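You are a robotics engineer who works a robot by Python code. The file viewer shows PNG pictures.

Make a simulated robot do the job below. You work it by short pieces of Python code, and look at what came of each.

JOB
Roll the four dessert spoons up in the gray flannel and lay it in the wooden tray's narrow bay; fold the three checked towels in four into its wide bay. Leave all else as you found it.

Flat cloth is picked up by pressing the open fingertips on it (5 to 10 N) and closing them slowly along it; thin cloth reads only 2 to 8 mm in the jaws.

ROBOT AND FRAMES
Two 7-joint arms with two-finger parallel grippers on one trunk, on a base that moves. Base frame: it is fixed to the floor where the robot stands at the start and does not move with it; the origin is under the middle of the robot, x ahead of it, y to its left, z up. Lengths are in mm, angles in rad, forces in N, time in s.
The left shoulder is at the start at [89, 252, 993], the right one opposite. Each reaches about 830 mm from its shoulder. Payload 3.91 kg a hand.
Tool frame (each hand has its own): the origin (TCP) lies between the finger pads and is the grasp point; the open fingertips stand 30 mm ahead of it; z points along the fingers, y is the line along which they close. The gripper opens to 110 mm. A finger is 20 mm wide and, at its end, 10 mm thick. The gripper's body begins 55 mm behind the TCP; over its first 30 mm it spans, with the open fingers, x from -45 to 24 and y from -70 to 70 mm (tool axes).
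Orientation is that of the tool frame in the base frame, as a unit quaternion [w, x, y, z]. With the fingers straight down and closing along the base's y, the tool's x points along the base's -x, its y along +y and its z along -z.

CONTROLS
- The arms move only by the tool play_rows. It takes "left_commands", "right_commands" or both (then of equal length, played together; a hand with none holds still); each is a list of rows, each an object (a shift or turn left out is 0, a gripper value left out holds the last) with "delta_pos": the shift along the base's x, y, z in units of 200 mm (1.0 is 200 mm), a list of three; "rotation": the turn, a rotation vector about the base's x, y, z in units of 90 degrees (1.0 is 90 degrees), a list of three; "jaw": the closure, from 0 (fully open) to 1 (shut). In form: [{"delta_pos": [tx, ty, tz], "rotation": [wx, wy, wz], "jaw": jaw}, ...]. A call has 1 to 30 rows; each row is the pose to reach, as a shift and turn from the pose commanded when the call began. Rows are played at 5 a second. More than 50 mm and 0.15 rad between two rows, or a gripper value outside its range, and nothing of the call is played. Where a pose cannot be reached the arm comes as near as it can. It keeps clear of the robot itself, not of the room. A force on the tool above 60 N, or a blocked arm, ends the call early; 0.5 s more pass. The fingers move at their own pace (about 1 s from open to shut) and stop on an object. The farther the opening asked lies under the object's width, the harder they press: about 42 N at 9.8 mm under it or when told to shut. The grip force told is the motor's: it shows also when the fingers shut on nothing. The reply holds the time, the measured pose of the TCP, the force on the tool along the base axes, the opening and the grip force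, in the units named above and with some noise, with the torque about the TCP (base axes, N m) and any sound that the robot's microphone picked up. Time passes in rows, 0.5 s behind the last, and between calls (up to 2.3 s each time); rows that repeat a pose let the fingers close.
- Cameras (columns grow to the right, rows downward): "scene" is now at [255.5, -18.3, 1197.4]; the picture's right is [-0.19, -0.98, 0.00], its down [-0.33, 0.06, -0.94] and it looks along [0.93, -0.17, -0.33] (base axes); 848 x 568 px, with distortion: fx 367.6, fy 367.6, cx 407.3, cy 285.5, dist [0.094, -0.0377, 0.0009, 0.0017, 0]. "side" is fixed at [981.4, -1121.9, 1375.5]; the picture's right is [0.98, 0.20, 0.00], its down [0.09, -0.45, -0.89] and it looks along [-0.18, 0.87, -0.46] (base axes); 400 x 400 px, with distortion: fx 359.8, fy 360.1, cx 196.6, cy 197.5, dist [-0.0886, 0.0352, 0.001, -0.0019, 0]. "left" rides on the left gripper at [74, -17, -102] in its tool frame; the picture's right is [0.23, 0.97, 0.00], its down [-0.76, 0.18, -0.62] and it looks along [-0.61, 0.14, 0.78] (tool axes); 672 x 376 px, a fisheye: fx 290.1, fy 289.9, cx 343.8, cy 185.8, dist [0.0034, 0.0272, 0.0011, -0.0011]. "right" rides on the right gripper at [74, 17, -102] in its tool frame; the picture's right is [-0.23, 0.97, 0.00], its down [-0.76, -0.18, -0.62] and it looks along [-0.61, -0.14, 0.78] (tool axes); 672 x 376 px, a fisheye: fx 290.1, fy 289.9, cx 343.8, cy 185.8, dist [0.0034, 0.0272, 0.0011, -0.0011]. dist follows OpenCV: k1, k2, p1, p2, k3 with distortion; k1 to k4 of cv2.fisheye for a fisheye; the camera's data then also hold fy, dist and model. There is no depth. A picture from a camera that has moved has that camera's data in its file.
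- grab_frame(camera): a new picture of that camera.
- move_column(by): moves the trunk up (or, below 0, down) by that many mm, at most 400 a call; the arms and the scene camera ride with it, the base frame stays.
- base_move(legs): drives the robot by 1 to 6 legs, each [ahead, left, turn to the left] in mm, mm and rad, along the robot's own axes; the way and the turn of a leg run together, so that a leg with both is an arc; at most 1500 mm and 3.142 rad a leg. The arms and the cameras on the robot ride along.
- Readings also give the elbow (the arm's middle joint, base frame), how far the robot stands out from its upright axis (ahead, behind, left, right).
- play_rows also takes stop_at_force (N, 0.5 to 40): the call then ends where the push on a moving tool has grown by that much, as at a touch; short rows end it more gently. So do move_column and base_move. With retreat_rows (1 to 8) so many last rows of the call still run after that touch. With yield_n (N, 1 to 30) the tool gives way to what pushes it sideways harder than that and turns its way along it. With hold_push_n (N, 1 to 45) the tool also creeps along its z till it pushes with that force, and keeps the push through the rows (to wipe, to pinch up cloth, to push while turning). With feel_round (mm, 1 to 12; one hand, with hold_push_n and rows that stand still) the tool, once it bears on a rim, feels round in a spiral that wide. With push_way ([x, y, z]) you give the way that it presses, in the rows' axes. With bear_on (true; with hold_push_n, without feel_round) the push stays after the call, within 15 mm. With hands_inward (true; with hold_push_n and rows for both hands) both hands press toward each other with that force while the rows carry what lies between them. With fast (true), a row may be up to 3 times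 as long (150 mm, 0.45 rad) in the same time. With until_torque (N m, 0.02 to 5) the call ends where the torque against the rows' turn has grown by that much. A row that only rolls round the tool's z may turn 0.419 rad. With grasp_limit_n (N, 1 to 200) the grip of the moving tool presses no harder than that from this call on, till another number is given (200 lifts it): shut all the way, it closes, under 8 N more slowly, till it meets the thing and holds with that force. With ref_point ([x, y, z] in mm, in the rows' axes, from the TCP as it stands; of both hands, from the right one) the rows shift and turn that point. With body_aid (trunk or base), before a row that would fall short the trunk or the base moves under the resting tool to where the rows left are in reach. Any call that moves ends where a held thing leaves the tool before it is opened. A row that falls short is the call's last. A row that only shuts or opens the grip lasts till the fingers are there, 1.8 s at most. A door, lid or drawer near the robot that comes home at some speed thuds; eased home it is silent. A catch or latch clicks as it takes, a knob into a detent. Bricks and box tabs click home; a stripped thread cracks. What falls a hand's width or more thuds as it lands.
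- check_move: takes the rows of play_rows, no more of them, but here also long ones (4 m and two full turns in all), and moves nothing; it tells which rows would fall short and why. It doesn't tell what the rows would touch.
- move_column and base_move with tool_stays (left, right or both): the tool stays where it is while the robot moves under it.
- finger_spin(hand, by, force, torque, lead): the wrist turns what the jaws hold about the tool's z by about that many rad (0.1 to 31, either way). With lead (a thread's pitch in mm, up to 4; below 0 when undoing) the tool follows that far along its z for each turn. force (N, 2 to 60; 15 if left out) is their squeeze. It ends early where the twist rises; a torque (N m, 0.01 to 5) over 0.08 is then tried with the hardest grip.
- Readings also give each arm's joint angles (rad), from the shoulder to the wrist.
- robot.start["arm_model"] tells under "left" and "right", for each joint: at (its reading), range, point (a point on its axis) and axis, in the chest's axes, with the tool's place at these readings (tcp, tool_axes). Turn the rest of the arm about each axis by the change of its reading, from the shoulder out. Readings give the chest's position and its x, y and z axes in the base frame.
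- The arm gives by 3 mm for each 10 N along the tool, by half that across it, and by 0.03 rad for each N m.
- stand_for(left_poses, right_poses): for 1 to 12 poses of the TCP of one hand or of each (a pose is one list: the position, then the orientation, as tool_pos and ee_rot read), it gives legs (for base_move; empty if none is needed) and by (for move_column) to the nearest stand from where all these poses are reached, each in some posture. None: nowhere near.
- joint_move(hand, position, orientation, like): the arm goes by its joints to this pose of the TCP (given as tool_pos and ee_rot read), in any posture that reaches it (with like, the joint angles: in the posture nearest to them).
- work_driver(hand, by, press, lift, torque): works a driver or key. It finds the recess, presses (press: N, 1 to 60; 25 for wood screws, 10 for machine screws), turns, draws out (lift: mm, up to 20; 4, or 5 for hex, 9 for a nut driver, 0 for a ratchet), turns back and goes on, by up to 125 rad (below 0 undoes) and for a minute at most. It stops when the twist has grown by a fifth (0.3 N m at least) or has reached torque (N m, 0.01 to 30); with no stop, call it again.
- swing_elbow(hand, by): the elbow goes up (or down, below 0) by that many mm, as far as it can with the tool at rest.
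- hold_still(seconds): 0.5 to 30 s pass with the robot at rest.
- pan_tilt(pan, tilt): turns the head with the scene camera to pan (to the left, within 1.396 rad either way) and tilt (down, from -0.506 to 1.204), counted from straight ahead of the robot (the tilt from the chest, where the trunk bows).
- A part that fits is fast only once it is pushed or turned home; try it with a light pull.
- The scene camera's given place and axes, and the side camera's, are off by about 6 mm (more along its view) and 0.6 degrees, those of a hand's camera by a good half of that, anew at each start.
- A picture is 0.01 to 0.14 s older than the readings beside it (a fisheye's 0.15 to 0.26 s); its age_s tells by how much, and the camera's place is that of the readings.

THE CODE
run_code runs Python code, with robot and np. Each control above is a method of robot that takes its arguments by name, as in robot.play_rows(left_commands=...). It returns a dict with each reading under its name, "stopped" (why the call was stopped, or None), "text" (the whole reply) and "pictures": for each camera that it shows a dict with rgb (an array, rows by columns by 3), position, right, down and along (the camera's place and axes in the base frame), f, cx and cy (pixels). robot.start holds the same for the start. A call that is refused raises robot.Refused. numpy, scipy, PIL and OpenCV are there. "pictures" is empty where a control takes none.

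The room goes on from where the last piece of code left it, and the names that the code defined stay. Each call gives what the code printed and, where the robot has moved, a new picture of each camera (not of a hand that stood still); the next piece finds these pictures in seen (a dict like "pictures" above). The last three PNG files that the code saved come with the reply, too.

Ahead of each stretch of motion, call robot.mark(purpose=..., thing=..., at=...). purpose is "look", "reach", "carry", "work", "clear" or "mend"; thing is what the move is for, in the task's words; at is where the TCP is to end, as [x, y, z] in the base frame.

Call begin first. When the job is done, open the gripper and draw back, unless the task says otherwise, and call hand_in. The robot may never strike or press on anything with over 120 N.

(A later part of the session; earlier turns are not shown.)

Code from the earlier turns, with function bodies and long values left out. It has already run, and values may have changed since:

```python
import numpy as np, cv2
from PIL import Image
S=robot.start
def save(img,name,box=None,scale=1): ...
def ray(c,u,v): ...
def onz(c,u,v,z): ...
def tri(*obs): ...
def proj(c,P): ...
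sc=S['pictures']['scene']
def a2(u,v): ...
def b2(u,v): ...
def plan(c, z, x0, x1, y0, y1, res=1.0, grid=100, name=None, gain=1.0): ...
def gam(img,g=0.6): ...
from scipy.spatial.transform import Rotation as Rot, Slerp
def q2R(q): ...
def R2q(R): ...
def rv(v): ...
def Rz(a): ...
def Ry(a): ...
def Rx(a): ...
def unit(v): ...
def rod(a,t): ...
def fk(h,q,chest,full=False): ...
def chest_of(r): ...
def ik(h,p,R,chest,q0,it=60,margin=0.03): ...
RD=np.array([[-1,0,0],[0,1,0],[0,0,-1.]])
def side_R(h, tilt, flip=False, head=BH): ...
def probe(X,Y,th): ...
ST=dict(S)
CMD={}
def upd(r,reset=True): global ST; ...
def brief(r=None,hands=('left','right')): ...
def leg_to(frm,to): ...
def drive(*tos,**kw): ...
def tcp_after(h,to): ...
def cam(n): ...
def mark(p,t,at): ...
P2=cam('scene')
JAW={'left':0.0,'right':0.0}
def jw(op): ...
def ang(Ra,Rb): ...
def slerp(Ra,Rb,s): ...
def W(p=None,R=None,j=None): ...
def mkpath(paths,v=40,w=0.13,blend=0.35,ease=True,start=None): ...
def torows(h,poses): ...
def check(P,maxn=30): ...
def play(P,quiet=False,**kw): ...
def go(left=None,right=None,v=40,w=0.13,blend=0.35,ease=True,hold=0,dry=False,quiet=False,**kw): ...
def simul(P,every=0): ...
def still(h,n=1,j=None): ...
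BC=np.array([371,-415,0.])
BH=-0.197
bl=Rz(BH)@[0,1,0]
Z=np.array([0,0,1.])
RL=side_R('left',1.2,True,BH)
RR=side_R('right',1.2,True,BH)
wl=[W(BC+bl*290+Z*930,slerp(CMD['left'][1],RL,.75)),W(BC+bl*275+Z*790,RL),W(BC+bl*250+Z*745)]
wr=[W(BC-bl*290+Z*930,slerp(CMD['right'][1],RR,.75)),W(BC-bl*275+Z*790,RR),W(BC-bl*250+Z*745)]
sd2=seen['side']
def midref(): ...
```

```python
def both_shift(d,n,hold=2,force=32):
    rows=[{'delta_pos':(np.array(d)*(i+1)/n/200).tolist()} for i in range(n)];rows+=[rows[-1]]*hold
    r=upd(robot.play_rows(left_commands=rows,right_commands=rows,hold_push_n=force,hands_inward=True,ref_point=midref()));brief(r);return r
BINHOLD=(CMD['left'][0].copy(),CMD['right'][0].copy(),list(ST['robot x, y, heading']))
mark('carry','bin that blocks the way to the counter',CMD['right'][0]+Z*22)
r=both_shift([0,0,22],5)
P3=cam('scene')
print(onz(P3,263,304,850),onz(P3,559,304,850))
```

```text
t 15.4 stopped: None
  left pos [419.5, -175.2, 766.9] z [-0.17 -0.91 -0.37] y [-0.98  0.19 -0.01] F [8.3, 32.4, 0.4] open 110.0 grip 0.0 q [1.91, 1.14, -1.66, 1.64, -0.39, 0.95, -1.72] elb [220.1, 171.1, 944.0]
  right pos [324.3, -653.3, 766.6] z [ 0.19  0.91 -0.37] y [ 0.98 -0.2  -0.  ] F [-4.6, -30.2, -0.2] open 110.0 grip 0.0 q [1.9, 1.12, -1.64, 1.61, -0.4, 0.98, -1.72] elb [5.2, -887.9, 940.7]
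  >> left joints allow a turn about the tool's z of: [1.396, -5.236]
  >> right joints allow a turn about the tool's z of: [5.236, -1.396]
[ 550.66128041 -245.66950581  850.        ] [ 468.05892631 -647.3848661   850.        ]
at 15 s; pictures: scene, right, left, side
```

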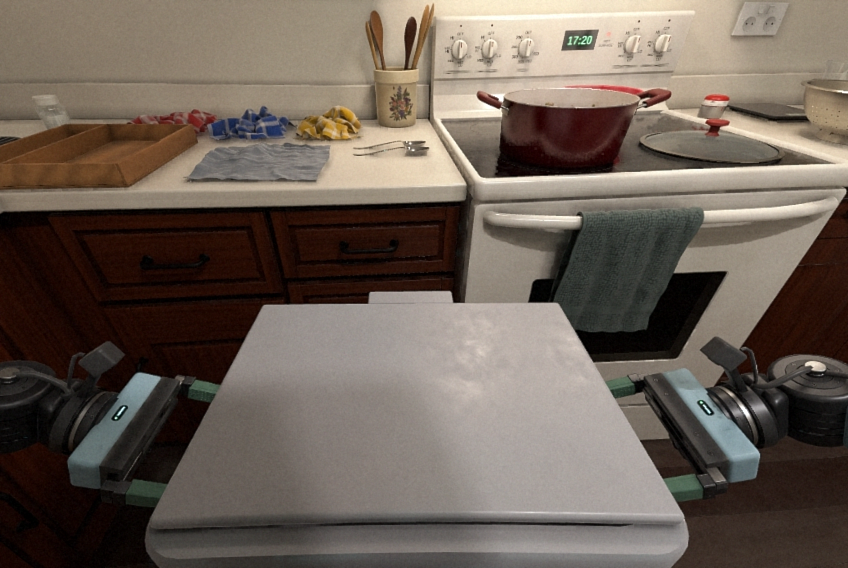

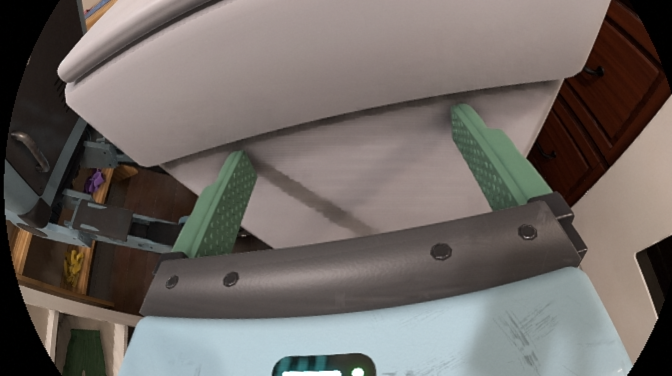

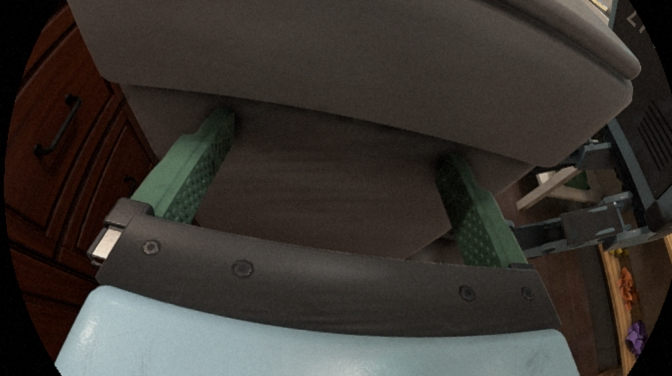

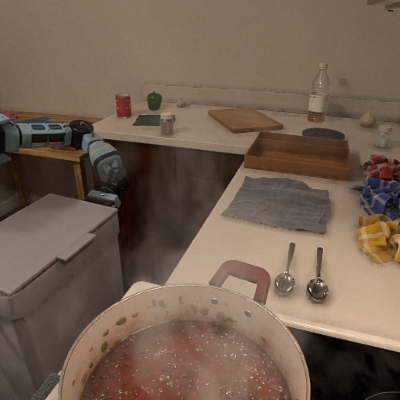

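```python
b=ST['robot x, y, heading'];t=[b[0]-50*bl[0],b[1]-50*bl[1],b[2]]
mark('carry','bin that blocks the way to the counter',tcp_after('right',t))
r=drive(t)
P4=cam('scene')
Image.fromarray(np.vstack([P3['rgb'][270:],P4['rgb'][270:]])).save('a.png')
```

```text
base [-144.0, -355.4, -0.205] chest [-71.4, -371.9, 1005.5] [590.0, 320.0, 610.0, 600.0]
t 16.7 stopped: None
  left pos [409.8, -226.1, 766.9] z [-0.17 -0.91 -0.37] y [-0.98  0.19 -0.01] F [7.7, 27.5, 1.1] open 110.0 grip 0.0 q [1.91, 1.13, -1.66, 1.64, -0.39, 0.94, -1.72] elb [211.1, 121.9, 943.2]
  right pos [314.5, -704.1, 766.6] z [ 0.18  0.91 -0.37] y [ 0.98 -0.2  -0.  ] F [-5.9, -35.1, 0.2] open 110.0 grip 0.1 q [1.9, 1.12, -1.64, 1.6, -0.4, 0.99, -1.72] elb [-4.8, -936.1, 941.0]
at 17 s; pictures: scene, right, left, side, a.png
```

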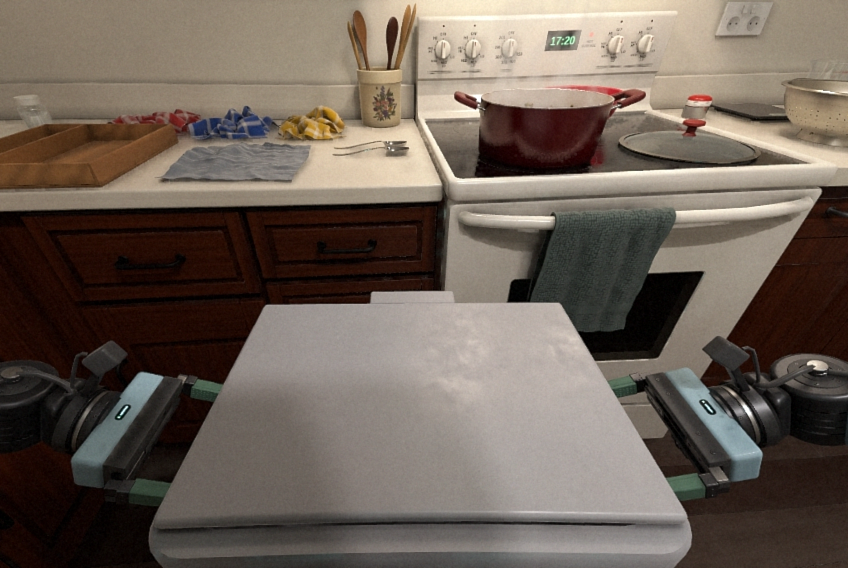

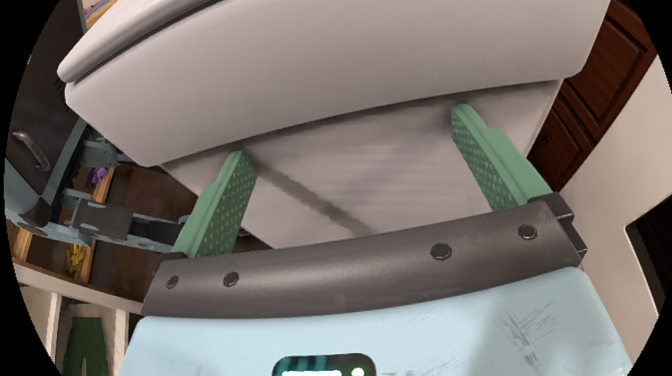

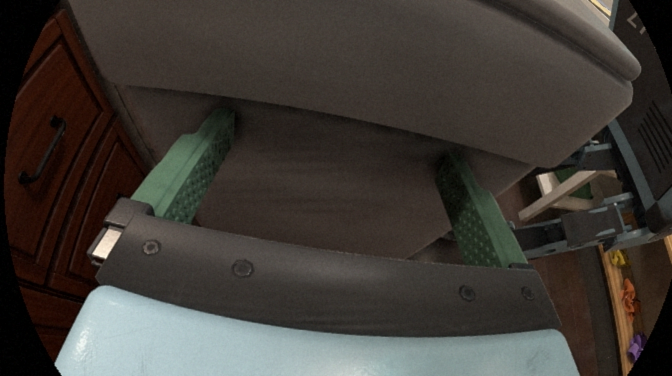

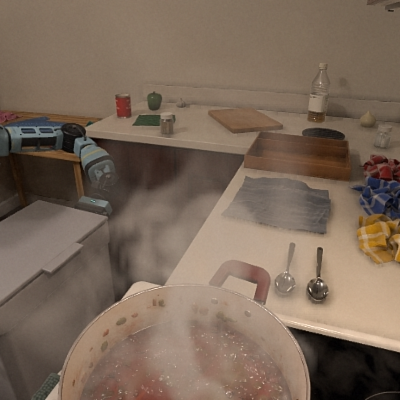

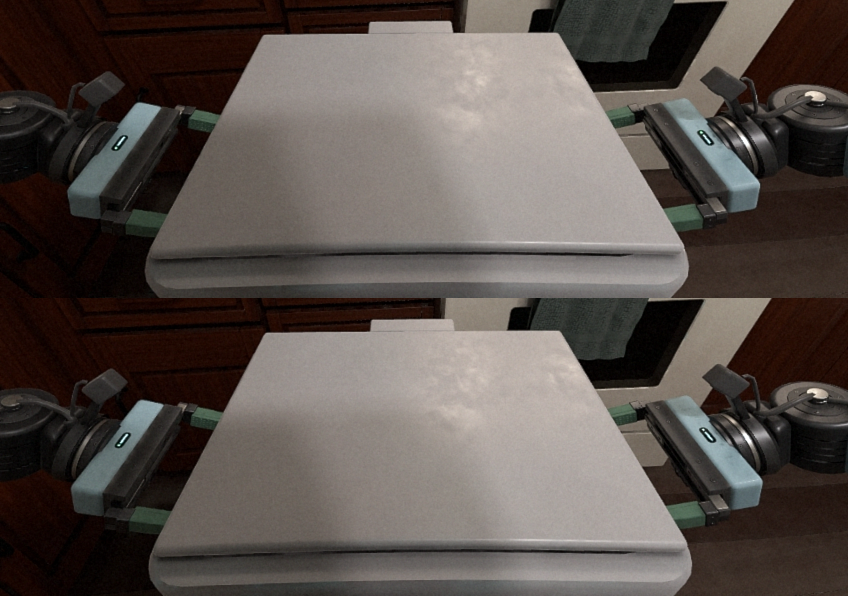

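```python
b=BINHOLD[2];t=[b[0]-440*bl[0],b[1]-440*bl[1],b[2]]
mark('carry','bin that blocks the way to the counter',tcp_after('right',t))
r=drive(t)
P5=cam('scene');plan(P5,850,0,900,-1300,-400,1,name='a.png')
```

```text
base [-219.7, -742.5, -0.21] chest [-144.9, -756.3, 1005.5] [590.0, 320.0, 610.0, 600.0]
t 30.0 stopped: None
  left pos [337.6, -610.1, 766.6] z [-0.18 -0.91 -0.37] y [-0.98  0.19 -0.01] F [8.3, 33.3, 0.9] open 110.0 grip 0.0 q [1.91, 1.14, -1.66, 1.64, -0.39, 0.95, -1.72] elb [139.0, -264.2, 943.0]
  right pos [239.9, -1087.5, 767.0] z [ 0.19  0.91 -0.37] y [ 0.98 -0.2  -0.  ] F [-5.0, -29.2, 0.1] open 110.0 grip 0.0 q [1.9, 1.12, -1.64, 1.61, -0.4, 0.99, -1.72] elb [-80.1, -1321.0, 941.1]
at 30 s; pictures: scene, right, left, side, a.png
```

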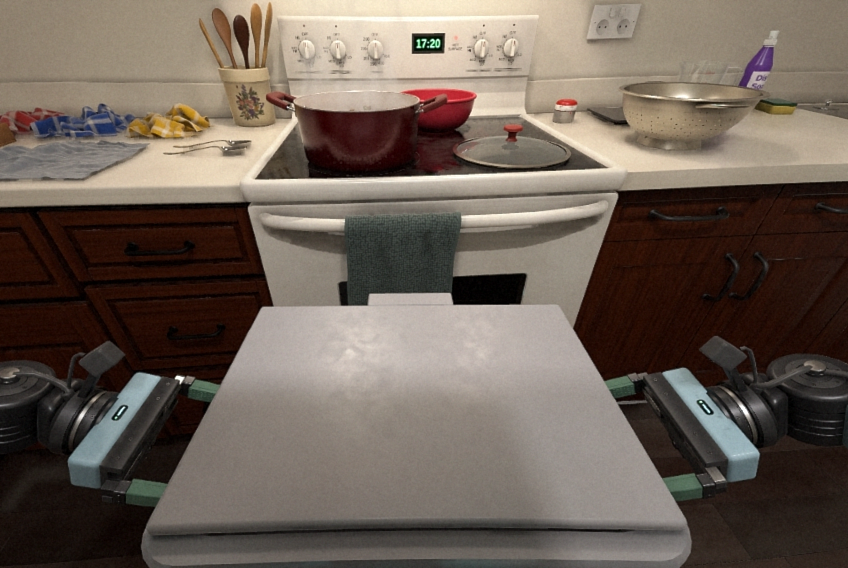

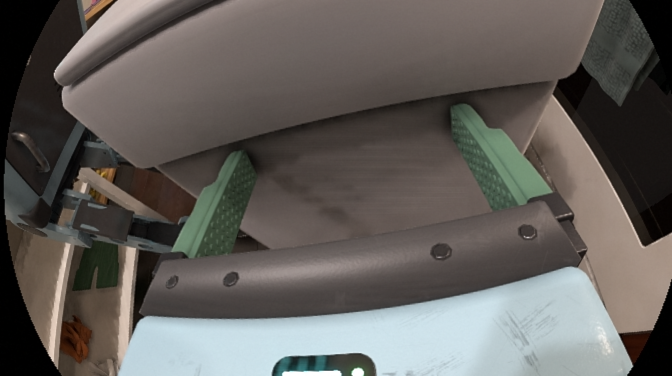

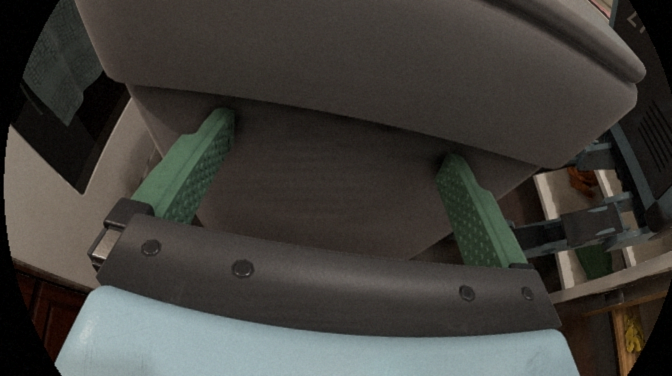

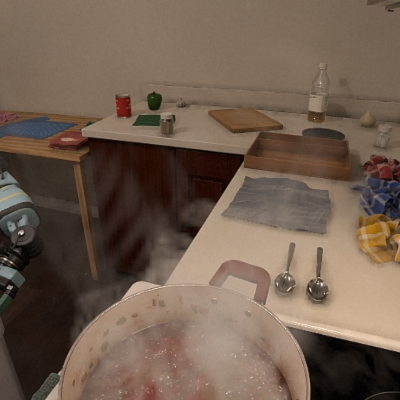

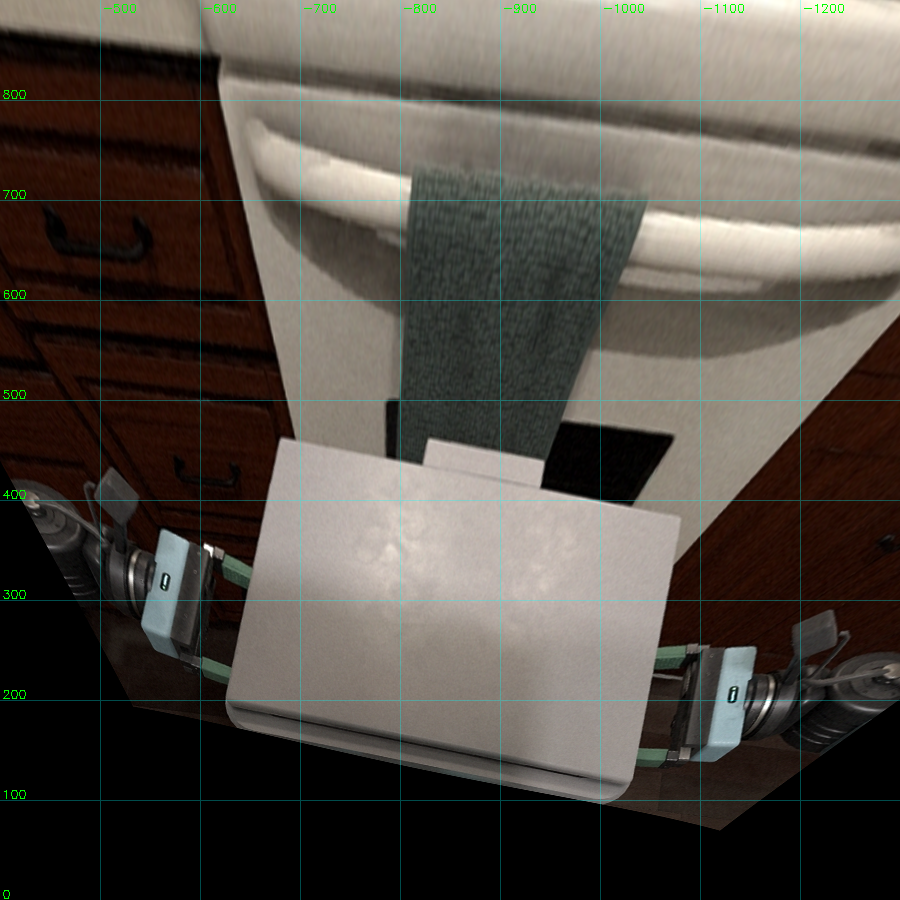

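```python
BINPARK=(CMD['left'][0].copy(),CMD['right'][0].copy(),list(ST['robot x, y, heading']))
for kw in [dict(left_poses=[[1050,-100,940,0,0,1,0]],right_poses=[[1050,-350,940,0,0,1,0]]),
           dict(left_poses=[[1200,-50,940,0,0,1,0]],right_poses=[[1200,-350,940,0,0,1,0]]),
           dict(left_poses=[[1240,-50,940,0,0,1,0]],right_poses=[[1220,-350,940,0,0,1,0]]),
           dict(left_poses=[[1280,-50,940,0,0,1,0]],right_poses=[[1250,-350,940,0,0,1,0]]),
           dict(left_poses=[[1320,-50,940,0,0,1,0]],right_poses=[[1290,-350,940,0,0,1,0]])]:
    r=robot.stand_for(**kw);b=list(ST['robot x, y, heading'])
    if r['legs'] is not None:
        for l in r['legs']:
            d=Rz(b[2])@[l[0],l[1],0];b=[b[0]+d[0],b[1]+d[1],b[2]+l[2]]
    print(kw['left_poses'][0][:2],r['text'].replace('\n',' '),np.round(b,2))
# upper cabinet
print('upper cab front bottom',onz(sc,245,49,1390),onz(sc,617,49,1390), 'wall',[onz(sc,290,81,z).round() for z in (1380,1390,1400)])
print(tri((sc,245,49),b2(1102,14)))
C0=np.array(S['chest axes']).T
for dz in (100,180,260):
    chh=(C0,np.array([72.9,0,1005.2+dz]));print('dz',dz)
    for y in (400,250,100,0,-100):
        s=''
        for x in (300,350,400,500,600,650,700,750):
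            q,ep,er,pts=ik('left',[x,y,938],RD,chh,[2.3,.8,-1.4,1.5,-1.0,1.5,-1.3],100)
            s+=' %d:%s'%(x,'%.1f'%q[5] if ep<2 and er<.02 else ' - ')
        print(y,s)
```

```text
[1050, -100] legs: [[675.0, 600.0, 0.0]] by: 0.0 [ 5.6555e+02 -2.9639e+02 -2.1000e-01]
[1200, -50] legs: [[675.0, 825.0, 0.0]] by: 0.0 [ 6.1245e+02 -7.6330e+01 -2.1000e-01]
[1240, -50] legs: [[675.0, 825.0, 0.0]] by: 0.0 [ 6.1245e+02 -7.6330e+01 -2.1000e-01]
[1280, -50] legs: None by: None [-2.197e+02 -7.425e+02 -2.100e-01]
[1320, -50] legs: None by: None [-2.197e+02 -7.425e+02 -2.100e-01]
upper cab front bottom [1178.3081928   138.66035218 1390.        ] [1054.38155292 -599.57982171 1390.        ] wall [array([1448.,   81., 1380.]), array([1514.,   87., 1390.]), array([1579.,   92., 1400.])]
(array([1243.2,  150. , 1409.7]), [6.1, 6.1])
dz 100
400  300: -  350:1.7 400:1.7 500:1.7 600:1.7 650:1.6 700: -  750: - 
250  300: -  350:1.6 400:1.6 500:1.6 600:1.6 650:1.6 700:1.6 750: - 
100  300:1.5 350:1.5 400:1.6 500:1.6 600:1.6 650:1.6 700:1.6 750: - 
0  300:1.5 350:1.5 400:1.5 500:1.6 600:1.6 650:1.6 700: -  750: - 
-100  300:1.4 350:1.5 400:1.5 500:1.5 600:1.6 650: -  700: -  750: - 
dz 180
400  300: -  350:1.4 400:1.5 500:1.5 600:1.5 650:1.5 700: -  750: - 
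250  300: -  350:1.5 400:1.5 500:1.5 600:1.5 650:1.5 700:1.5 750: - 
100  300:1.5 350:1.5 400:1.5 500:1.5 600:1.5 650:1.5 700:1.5 750: - 
0  300:1.4 350:1.4 400:1.4 500:1.4 600:1.5 650:1.5 700: -  750: - 
-100  300:1.4 350:1.4 400:1.4 500:1.4 600:1.5 650: -  700: -  750: - 
dz 260
400  300:1.2 350:1.2 400:1.3 500:1.3 600:1.3 650:1.3 700: -  750: - 
250  300: -  350:1.4 400:1.4 500:1.3 600:1.3 650:1.3 700:1.4 750: - 
100  300:1.4 350:1.4 400:1.4 500:1.4 600:1.3 650:1.4 700:1.4 750: - 
0  300:1.4 350:1.4 400:1.3 500:1.3 600:1.3 650:1.4 700: -  750: - 
-100  300:1.3 350:1.3 400:1.3 500:1.3 600:1.4 650: -  700: -  750: -
at 30 s; pictures: scene, side
```

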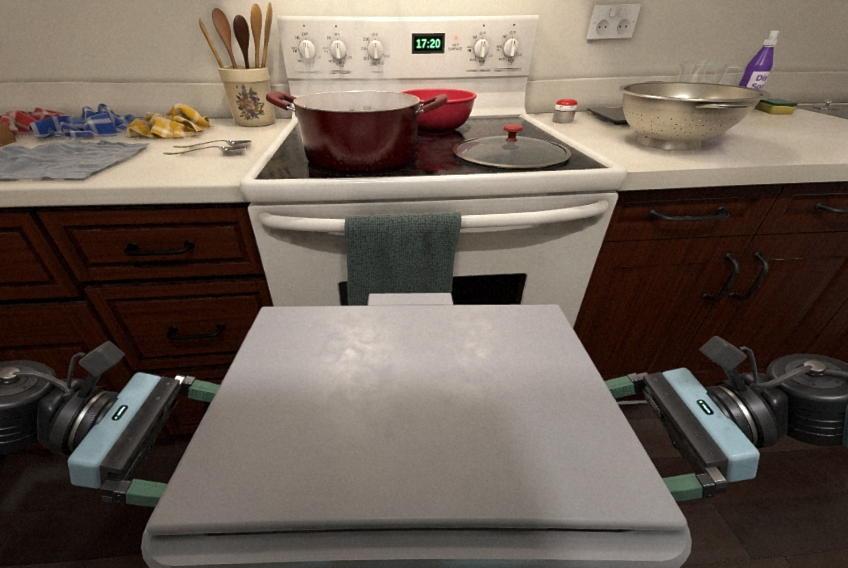

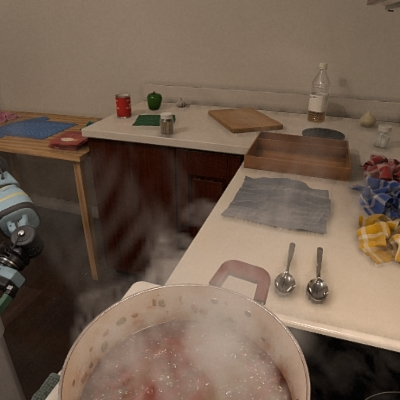

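```python
def rob(x,y,z):
    b=ST['robot x, y, heading'];return Rz(b[2])@[x,y,0]+[b[0],b[1],z]
hb=ST['robot x, y, heading'][2];RDb=Rz(hb)@RD
pl,pr=CMD['left'][0],CMD['right'][0]
wl=[W(pl+bl*35),W(pl+bl*60+Z*120,slerp(CMD['left'][1],RDb,.3)),W(rob(420,320,980),RDb)]
wr=[W(pr-bl*35),W(pr-bl*60+Z*120,slerp(CMD['right'][1],RDb,.3)),W(rob(420,-320,980),RDb)]
P=go(wl,wr,dry=True)
print('pot',tri((P2,478,96),(P5,268,98),b2(700,785)),tri((P2,670,93),(P5,446,99)))
print('crock',tri((P2,397,70),(P5,245,69),(sc,517,204)), 'utensil top',tri((P2,376,11),(P5,201,18),(sc,495,160)))
```

```text
check 17 rows: every row is in reach
 sim left worst 0.2 q end [2.61, 1.15, -1.47, 2.07, -1.18, 1.89, -2.15] elbow end [ 129. -259. 1062.] elbow box [ 129. -266.  945.] [ 148. -255. 1062.]
 sim right worst 0.2 q end [2.6, 1.16, -1.46, 2.07, -1.19, 1.9, -2.16] elbow end [ -100. -1324.  1059.] elbow box [ -100. -1325.   943.] [  -71. -1321.  1059.]
pot (array([ 945.8, -684.1, 1035. ]), [0.8, 5.9, 5.6]) (array([  843. , -1046.4,  1036. ]), [0.4, 0.4])
crock (array([1386.4, -590.4, 1042.1]), [1.7, 2.8, 4.5]) utensil top (array([1389.7, -516.5, 1170.7]), [18.4, 16.9, 14.0])
at 30 s; pictures: scene, side
```

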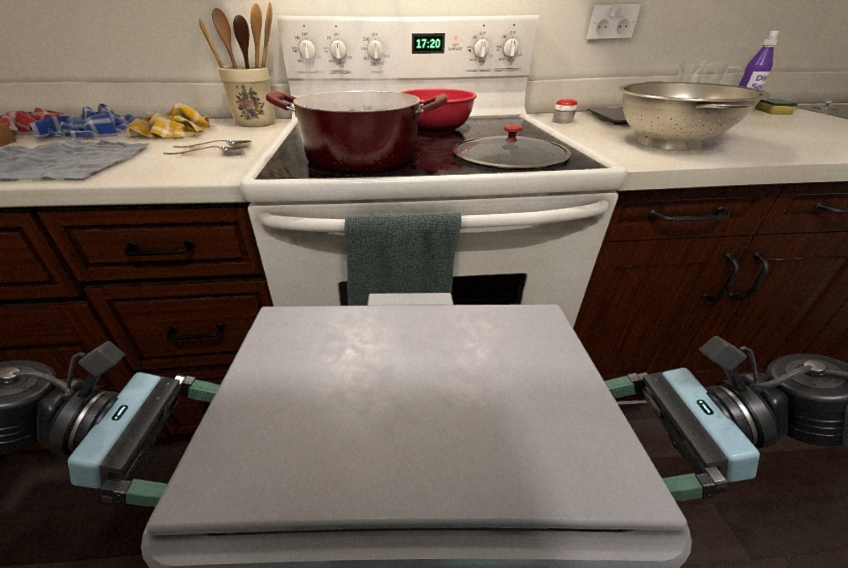

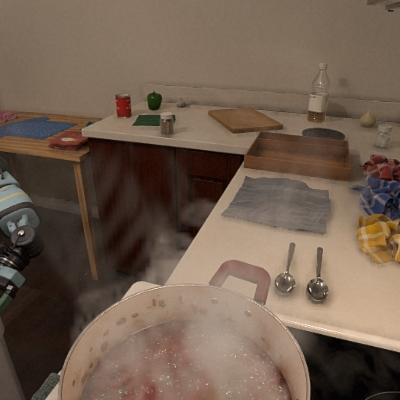

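```python
mark('clear','bin that blocks the way to the counter',wr[-1][0])
r=go(wl,wr)
assert not r['stopped']
TH=-0.122
B2=[550,-185,TH]
mark('reach','gray flannel and dessert spoons',np.array(tcp_after('right',B2))+[0,0,200])
r=upd(robot.move_column(by=200));brief(r);print(r['chest position'],r['chest axes'],r['trunk travel left (down, up)'])
assert not r['stopped']
P6=cam('scene')
r=drive([-70,-262,-0.16],B2)
P7=cam('scene')
r=upd(robot.pan_tilt(pan=0,tilt=1.0))
P8=cam('scene');print({k:v for k,v in P8.items() if k!='rgb'})
save(P7['rgb'],'a.png')
```

```text
!! off by left [ -4.8 -16.3  -0.1]
!! off by right [ 0.4 11.6  0. ]
t 34.1 stopped: None
  left pos [253.0, -533.4, 979.9] z [-0.01  0.01 -1.  ] y [0.2  0.98 0.  ] F [0.3, -0.2, -0.3] open 110.0 grip 0.0 q [2.62, 1.11, -1.48, 2.08, -1.16, 1.88, -2.09] elb [138.0, -268.0, 1067.0]
  right pos [124.8, -1131.4, 980.0] z [-0.01  0.   -1.  ] y [0.2  0.98 0.  ] F [-0.4, -0.4, 0.6] open 110.0 grip 0.0 q [2.62, 1.14, -1.48, 2.08, -1.16, 1.89, -2.12] elb [-92.1, -1321.0, 1063.1]
  >> left joints allow a turn about the tool's z of: [0.873, -5.061]
  >> right joints allow a turn about the tool's z of: [5.061, -0.873]
t 37.2 stopped: None
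  left pos [253.7, -533.6, 1179.0] z [-0.01  0.01 -1.  ] y [0.2  0.98 0.01] F [0.2, -0.1, 0.5] open 110.0 grip 0.0 q [2.07, 1.0, -1.21, 1.93, -1.3, 2.0, -2.13] elb [131.0, -286.9, 1235.9]
  right pos [126.1, -1130.7, 1178.7] z [-0.01  0.   -1.  ] y [0.2  0.98 0.  ] F [0.0, -0.4, 0.1] open 110.0 grip 0.1 q [2.06, 1.03, -1.19, 1.93, -1.3, 2.01, -2.16] elb [-91.2, -1302.0, 1233.8]
[-189.4, -747.2, 1202.6] [[0.9184, -0.1946, -0.3445], [0.2073, 0.9783, 0.0], [0.337, -0.0714, 0.9388]] [-453.0, 62.0]
base [567.0, -193.4, -0.127] chest [596.3, -195.4, 1202.6] [470.0, 280.0, 590.0, 600.0]
t 45.4 stopped: None
  left pos [1018.7, 55.5, 1181.2] z [-0.01  0.01 -1.  ] y [0.12 0.99 0.01] F [0.0, -0.5, 0.2] open 110.0 grip 0.1 q [2.07, 1.0, -1.2, 1.93, -1.3, 2.01, -2.13] elb [877.0, 291.9, 1236.9]
  right pos [943.4, -550.2, 1180.1] z [-0.01  0.   -1.  ] y [ 0.12  0.99 -0.  ] F [-0.5, -0.2, -0.2] open 110.0 grip 0.1 q [2.06, 1.03, -1.19, 1.93, -1.3, 2.01, -2.16] elb [743.8, -739.1, 1234.1]
{'position': array([ 724.8, -210.5, 1355.6]), 'right': array([-0.1217, -0.9926,  0.    ]), 'down': array([-0.8355,  0.1024, -0.5398]), 'along': array([ 0.5358, -0.0657, -0.8418]), 'f': 367.6, 'cx': 407.3, 'cy': 285.5, 'fy': 367.6, 'dist': array([ 0.094 , -0.0377,  0.0009,  0.0017,  0.    ]), 'model': 'radial', 'age_s': 0.032}
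at 47 s; pictures: scene, right, left, side, a.png
```

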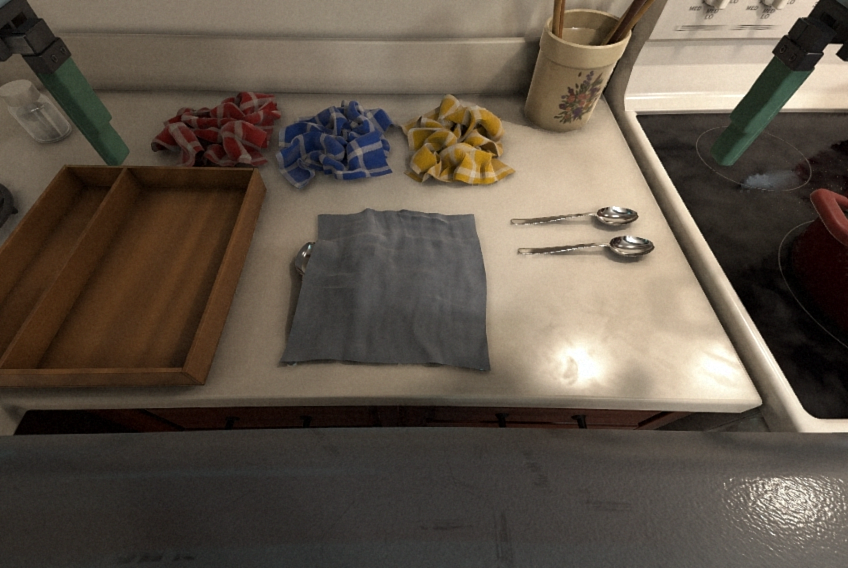

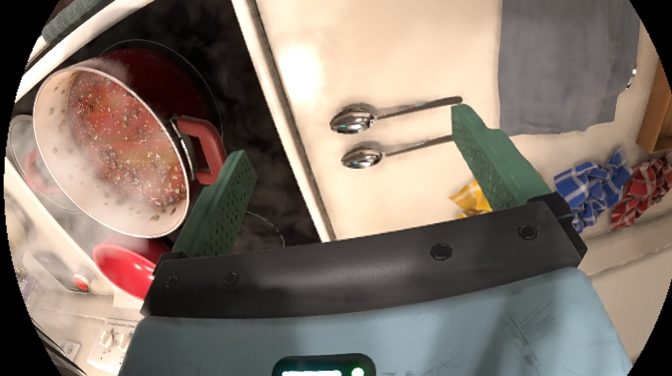

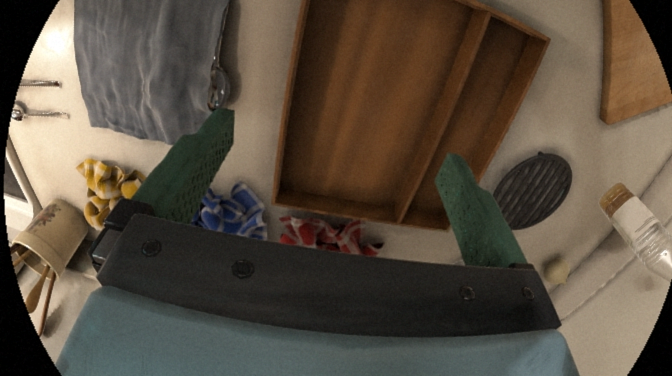

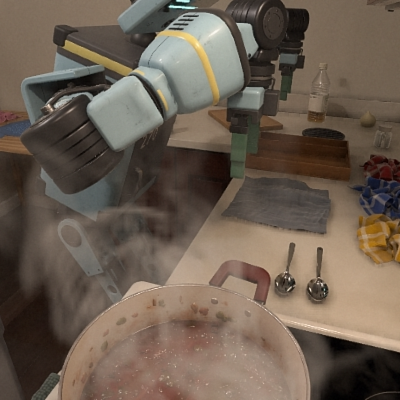

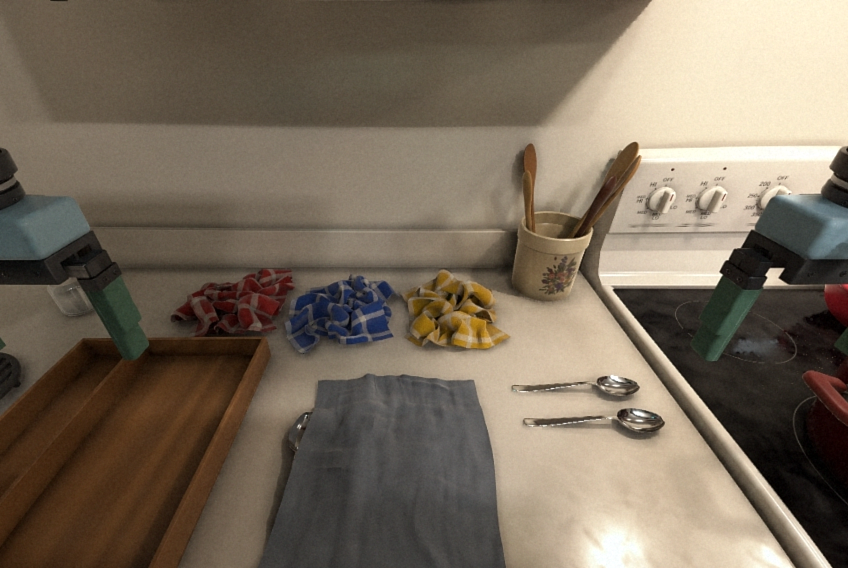

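```python
e1=onz(P8,30,394,908);e2=onz(P8,735,401,908);print(e1,e2,np.arctan2(e1[0]-e2[0],e1[1]-e2[1]))
TH=-0.122;RC=Rz(TH);OC=np.array([850,-228,0.]);ZC=908.
def Wd(u,v,z=0): return OC+RC@[u,v,0]+[0,0,ZC+z]      # counter -> base
def Cn(p): 
    q=RC.T@(np.array(p,float)-OC);q[2]-=ZC;return q
def cplan(c,z=0,u0=-50,u1=650,v0=-450,v1=600,res=1.0,grid=50,name=None,g=0.75,marks=()):
    us=np.arange(u1,u0,-res);vs=np.arange(v1,v0,-res)
    U,V=np.meshgrid(us,vs,indexing='ij')
    Pw=(RC@np.vstack([U.ravel(),V.ravel(),np.zeros(U.size)])).T+OC+[0,0,ZC+z]
    uv=proj(c,Pw).astype(np.float32)
    im=gam(cv2.remap(c['rgb'],uv[:,0].reshape(U.shape),uv[:,1].reshape(U.shape),cv2.INTER_CUBIC),g)
    if grid:
        for x in np.arange(np.ceil(u0/grid)*grid,u1,grid):
            r=int(round((u1-x)/res));cv2.putText(im,str(int(x)),(2,r+4),0,.4,(0,255,0),1)
            for y in np.arange(np.ceil(v0/grid)*grid,v1,grid):
                cc=int(round((v1-y)/res));cv2.drawMarker(im,(cc,r),(0,255,255),cv2.MARKER_CROSS,5,1)
        for y in np.arange(np.ceil(v0/grid)*grid,v1,grid):
            r=int(round((v1-y)/res));cv2.putText(im,str(int(y)),(r-12,12),0,.4,(0,255,0),1)
    for m in marks: cv2.circle(im,(int(round((v1-m[1])/res)),int(round((u1-m[0])/res))),4,(255,0,255),1)
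    if name: Image.fromarray(im).save(name)
    return im
def cz(c,u,v,z=0): return Cn(onz(c,u,v,ZC+z)).round(1)
def ctri(*o):
    p,e=tri(*o);return Cn(p).round(1),e
def avg(n,k=4):
    cs=[cam(n) for _ in range(k)];c=dict(cs[-1]);c['rgb']=np.mean([x['rgb'] for x in cs],0).round().astype(np.uint8);return c
P8=avg('scene');L8=avg('left');R8=avg('right')
cplan(P8,name='a.png',res=.75)
save(gam(L8['rgb']),'b.png',(0,0,336,260),4)
save(gam(P8['rgb'],.7),'c.png',(250,180,530,400),4.5)
print(Cn([567,-193.4,0]))
```

```text
[914.79128842 209.42741974 908.        ] [ 807.28458658 -600.41525093  908.        ] 0.13197845039017492
[-2.85107261e+02 -9.75902000e-02 -9.08000000e+02]
at 47 s; pictures: a.png, b.png, c.png
```

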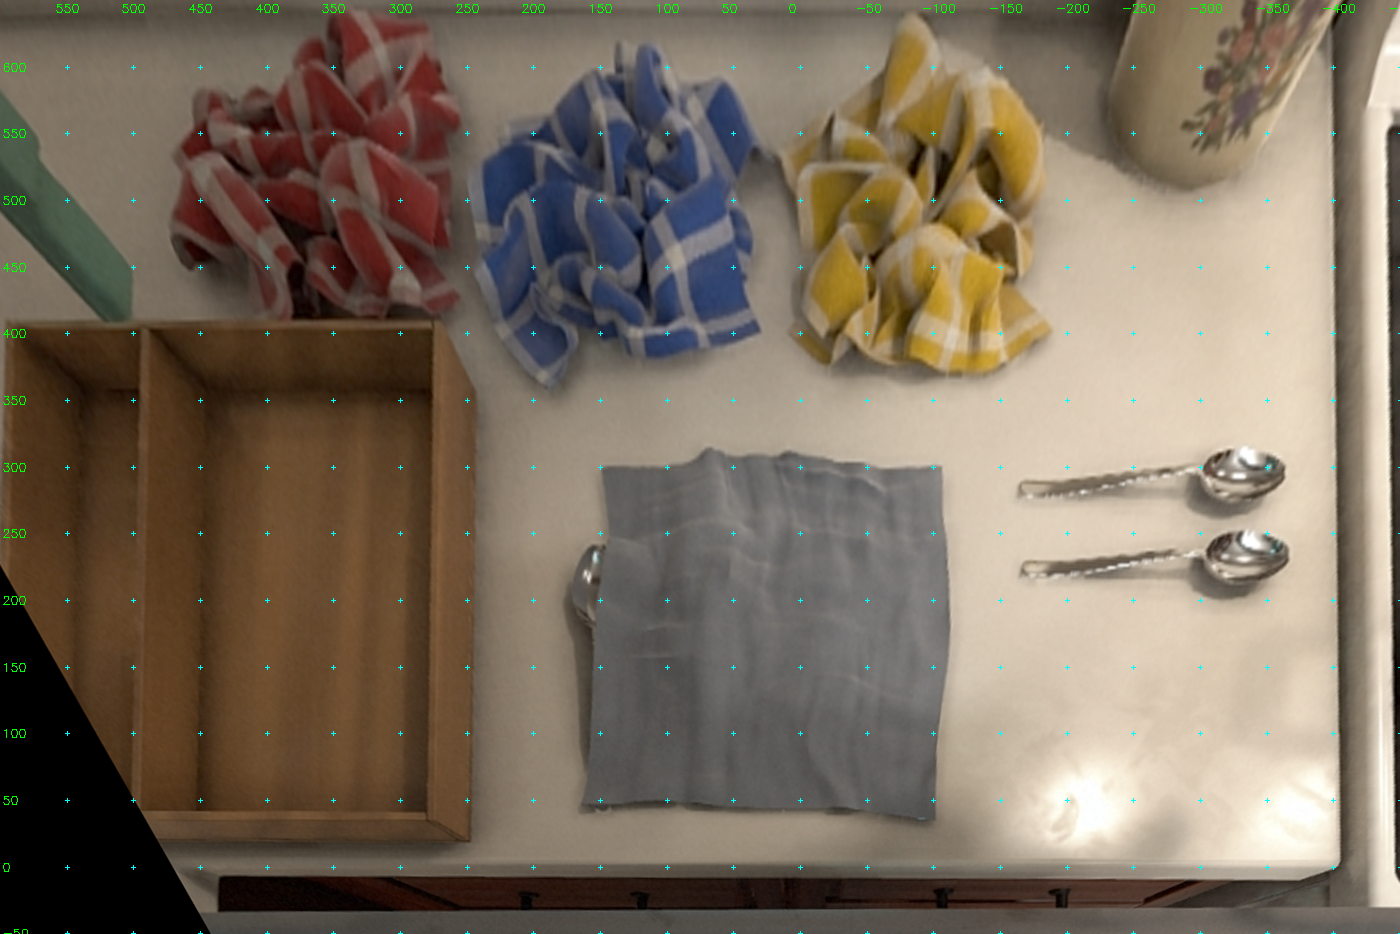

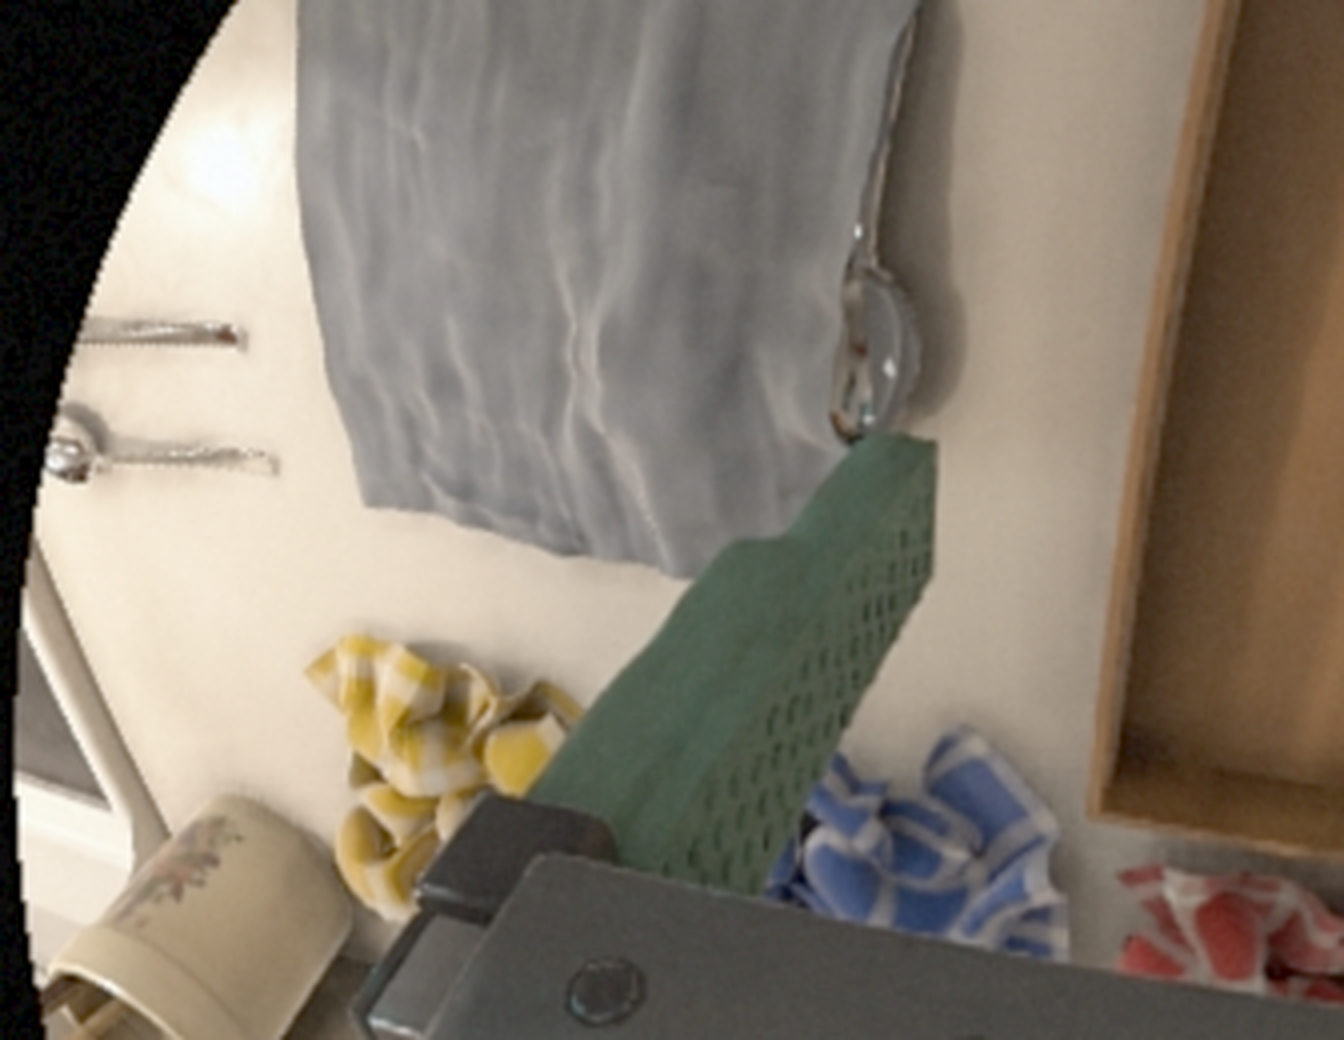

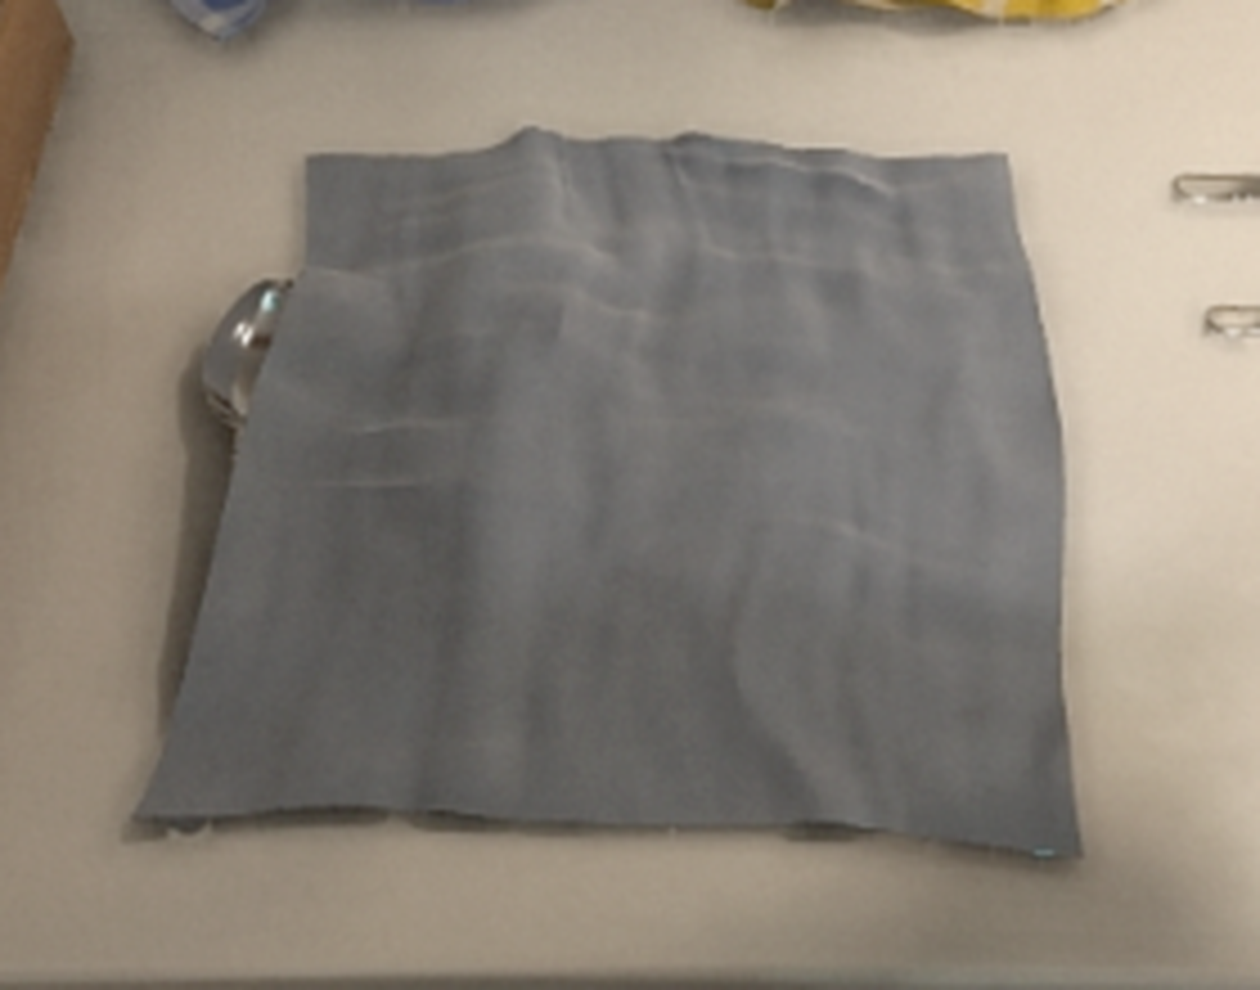

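```python
cplan(R8,name='a.png',res=.6,u0=0,u1=560,v0=-420,v1=300,g=1.3)
cplan(L8,name='b.png',res=.7,u0=0,u1=560,v0=-250,v1=650)
save(gam(P8['rgb'],1.0),'c.png',(495,190,675,280),8)
```

```text
at 47 s; pictures: a.png, b.png, c.png
```

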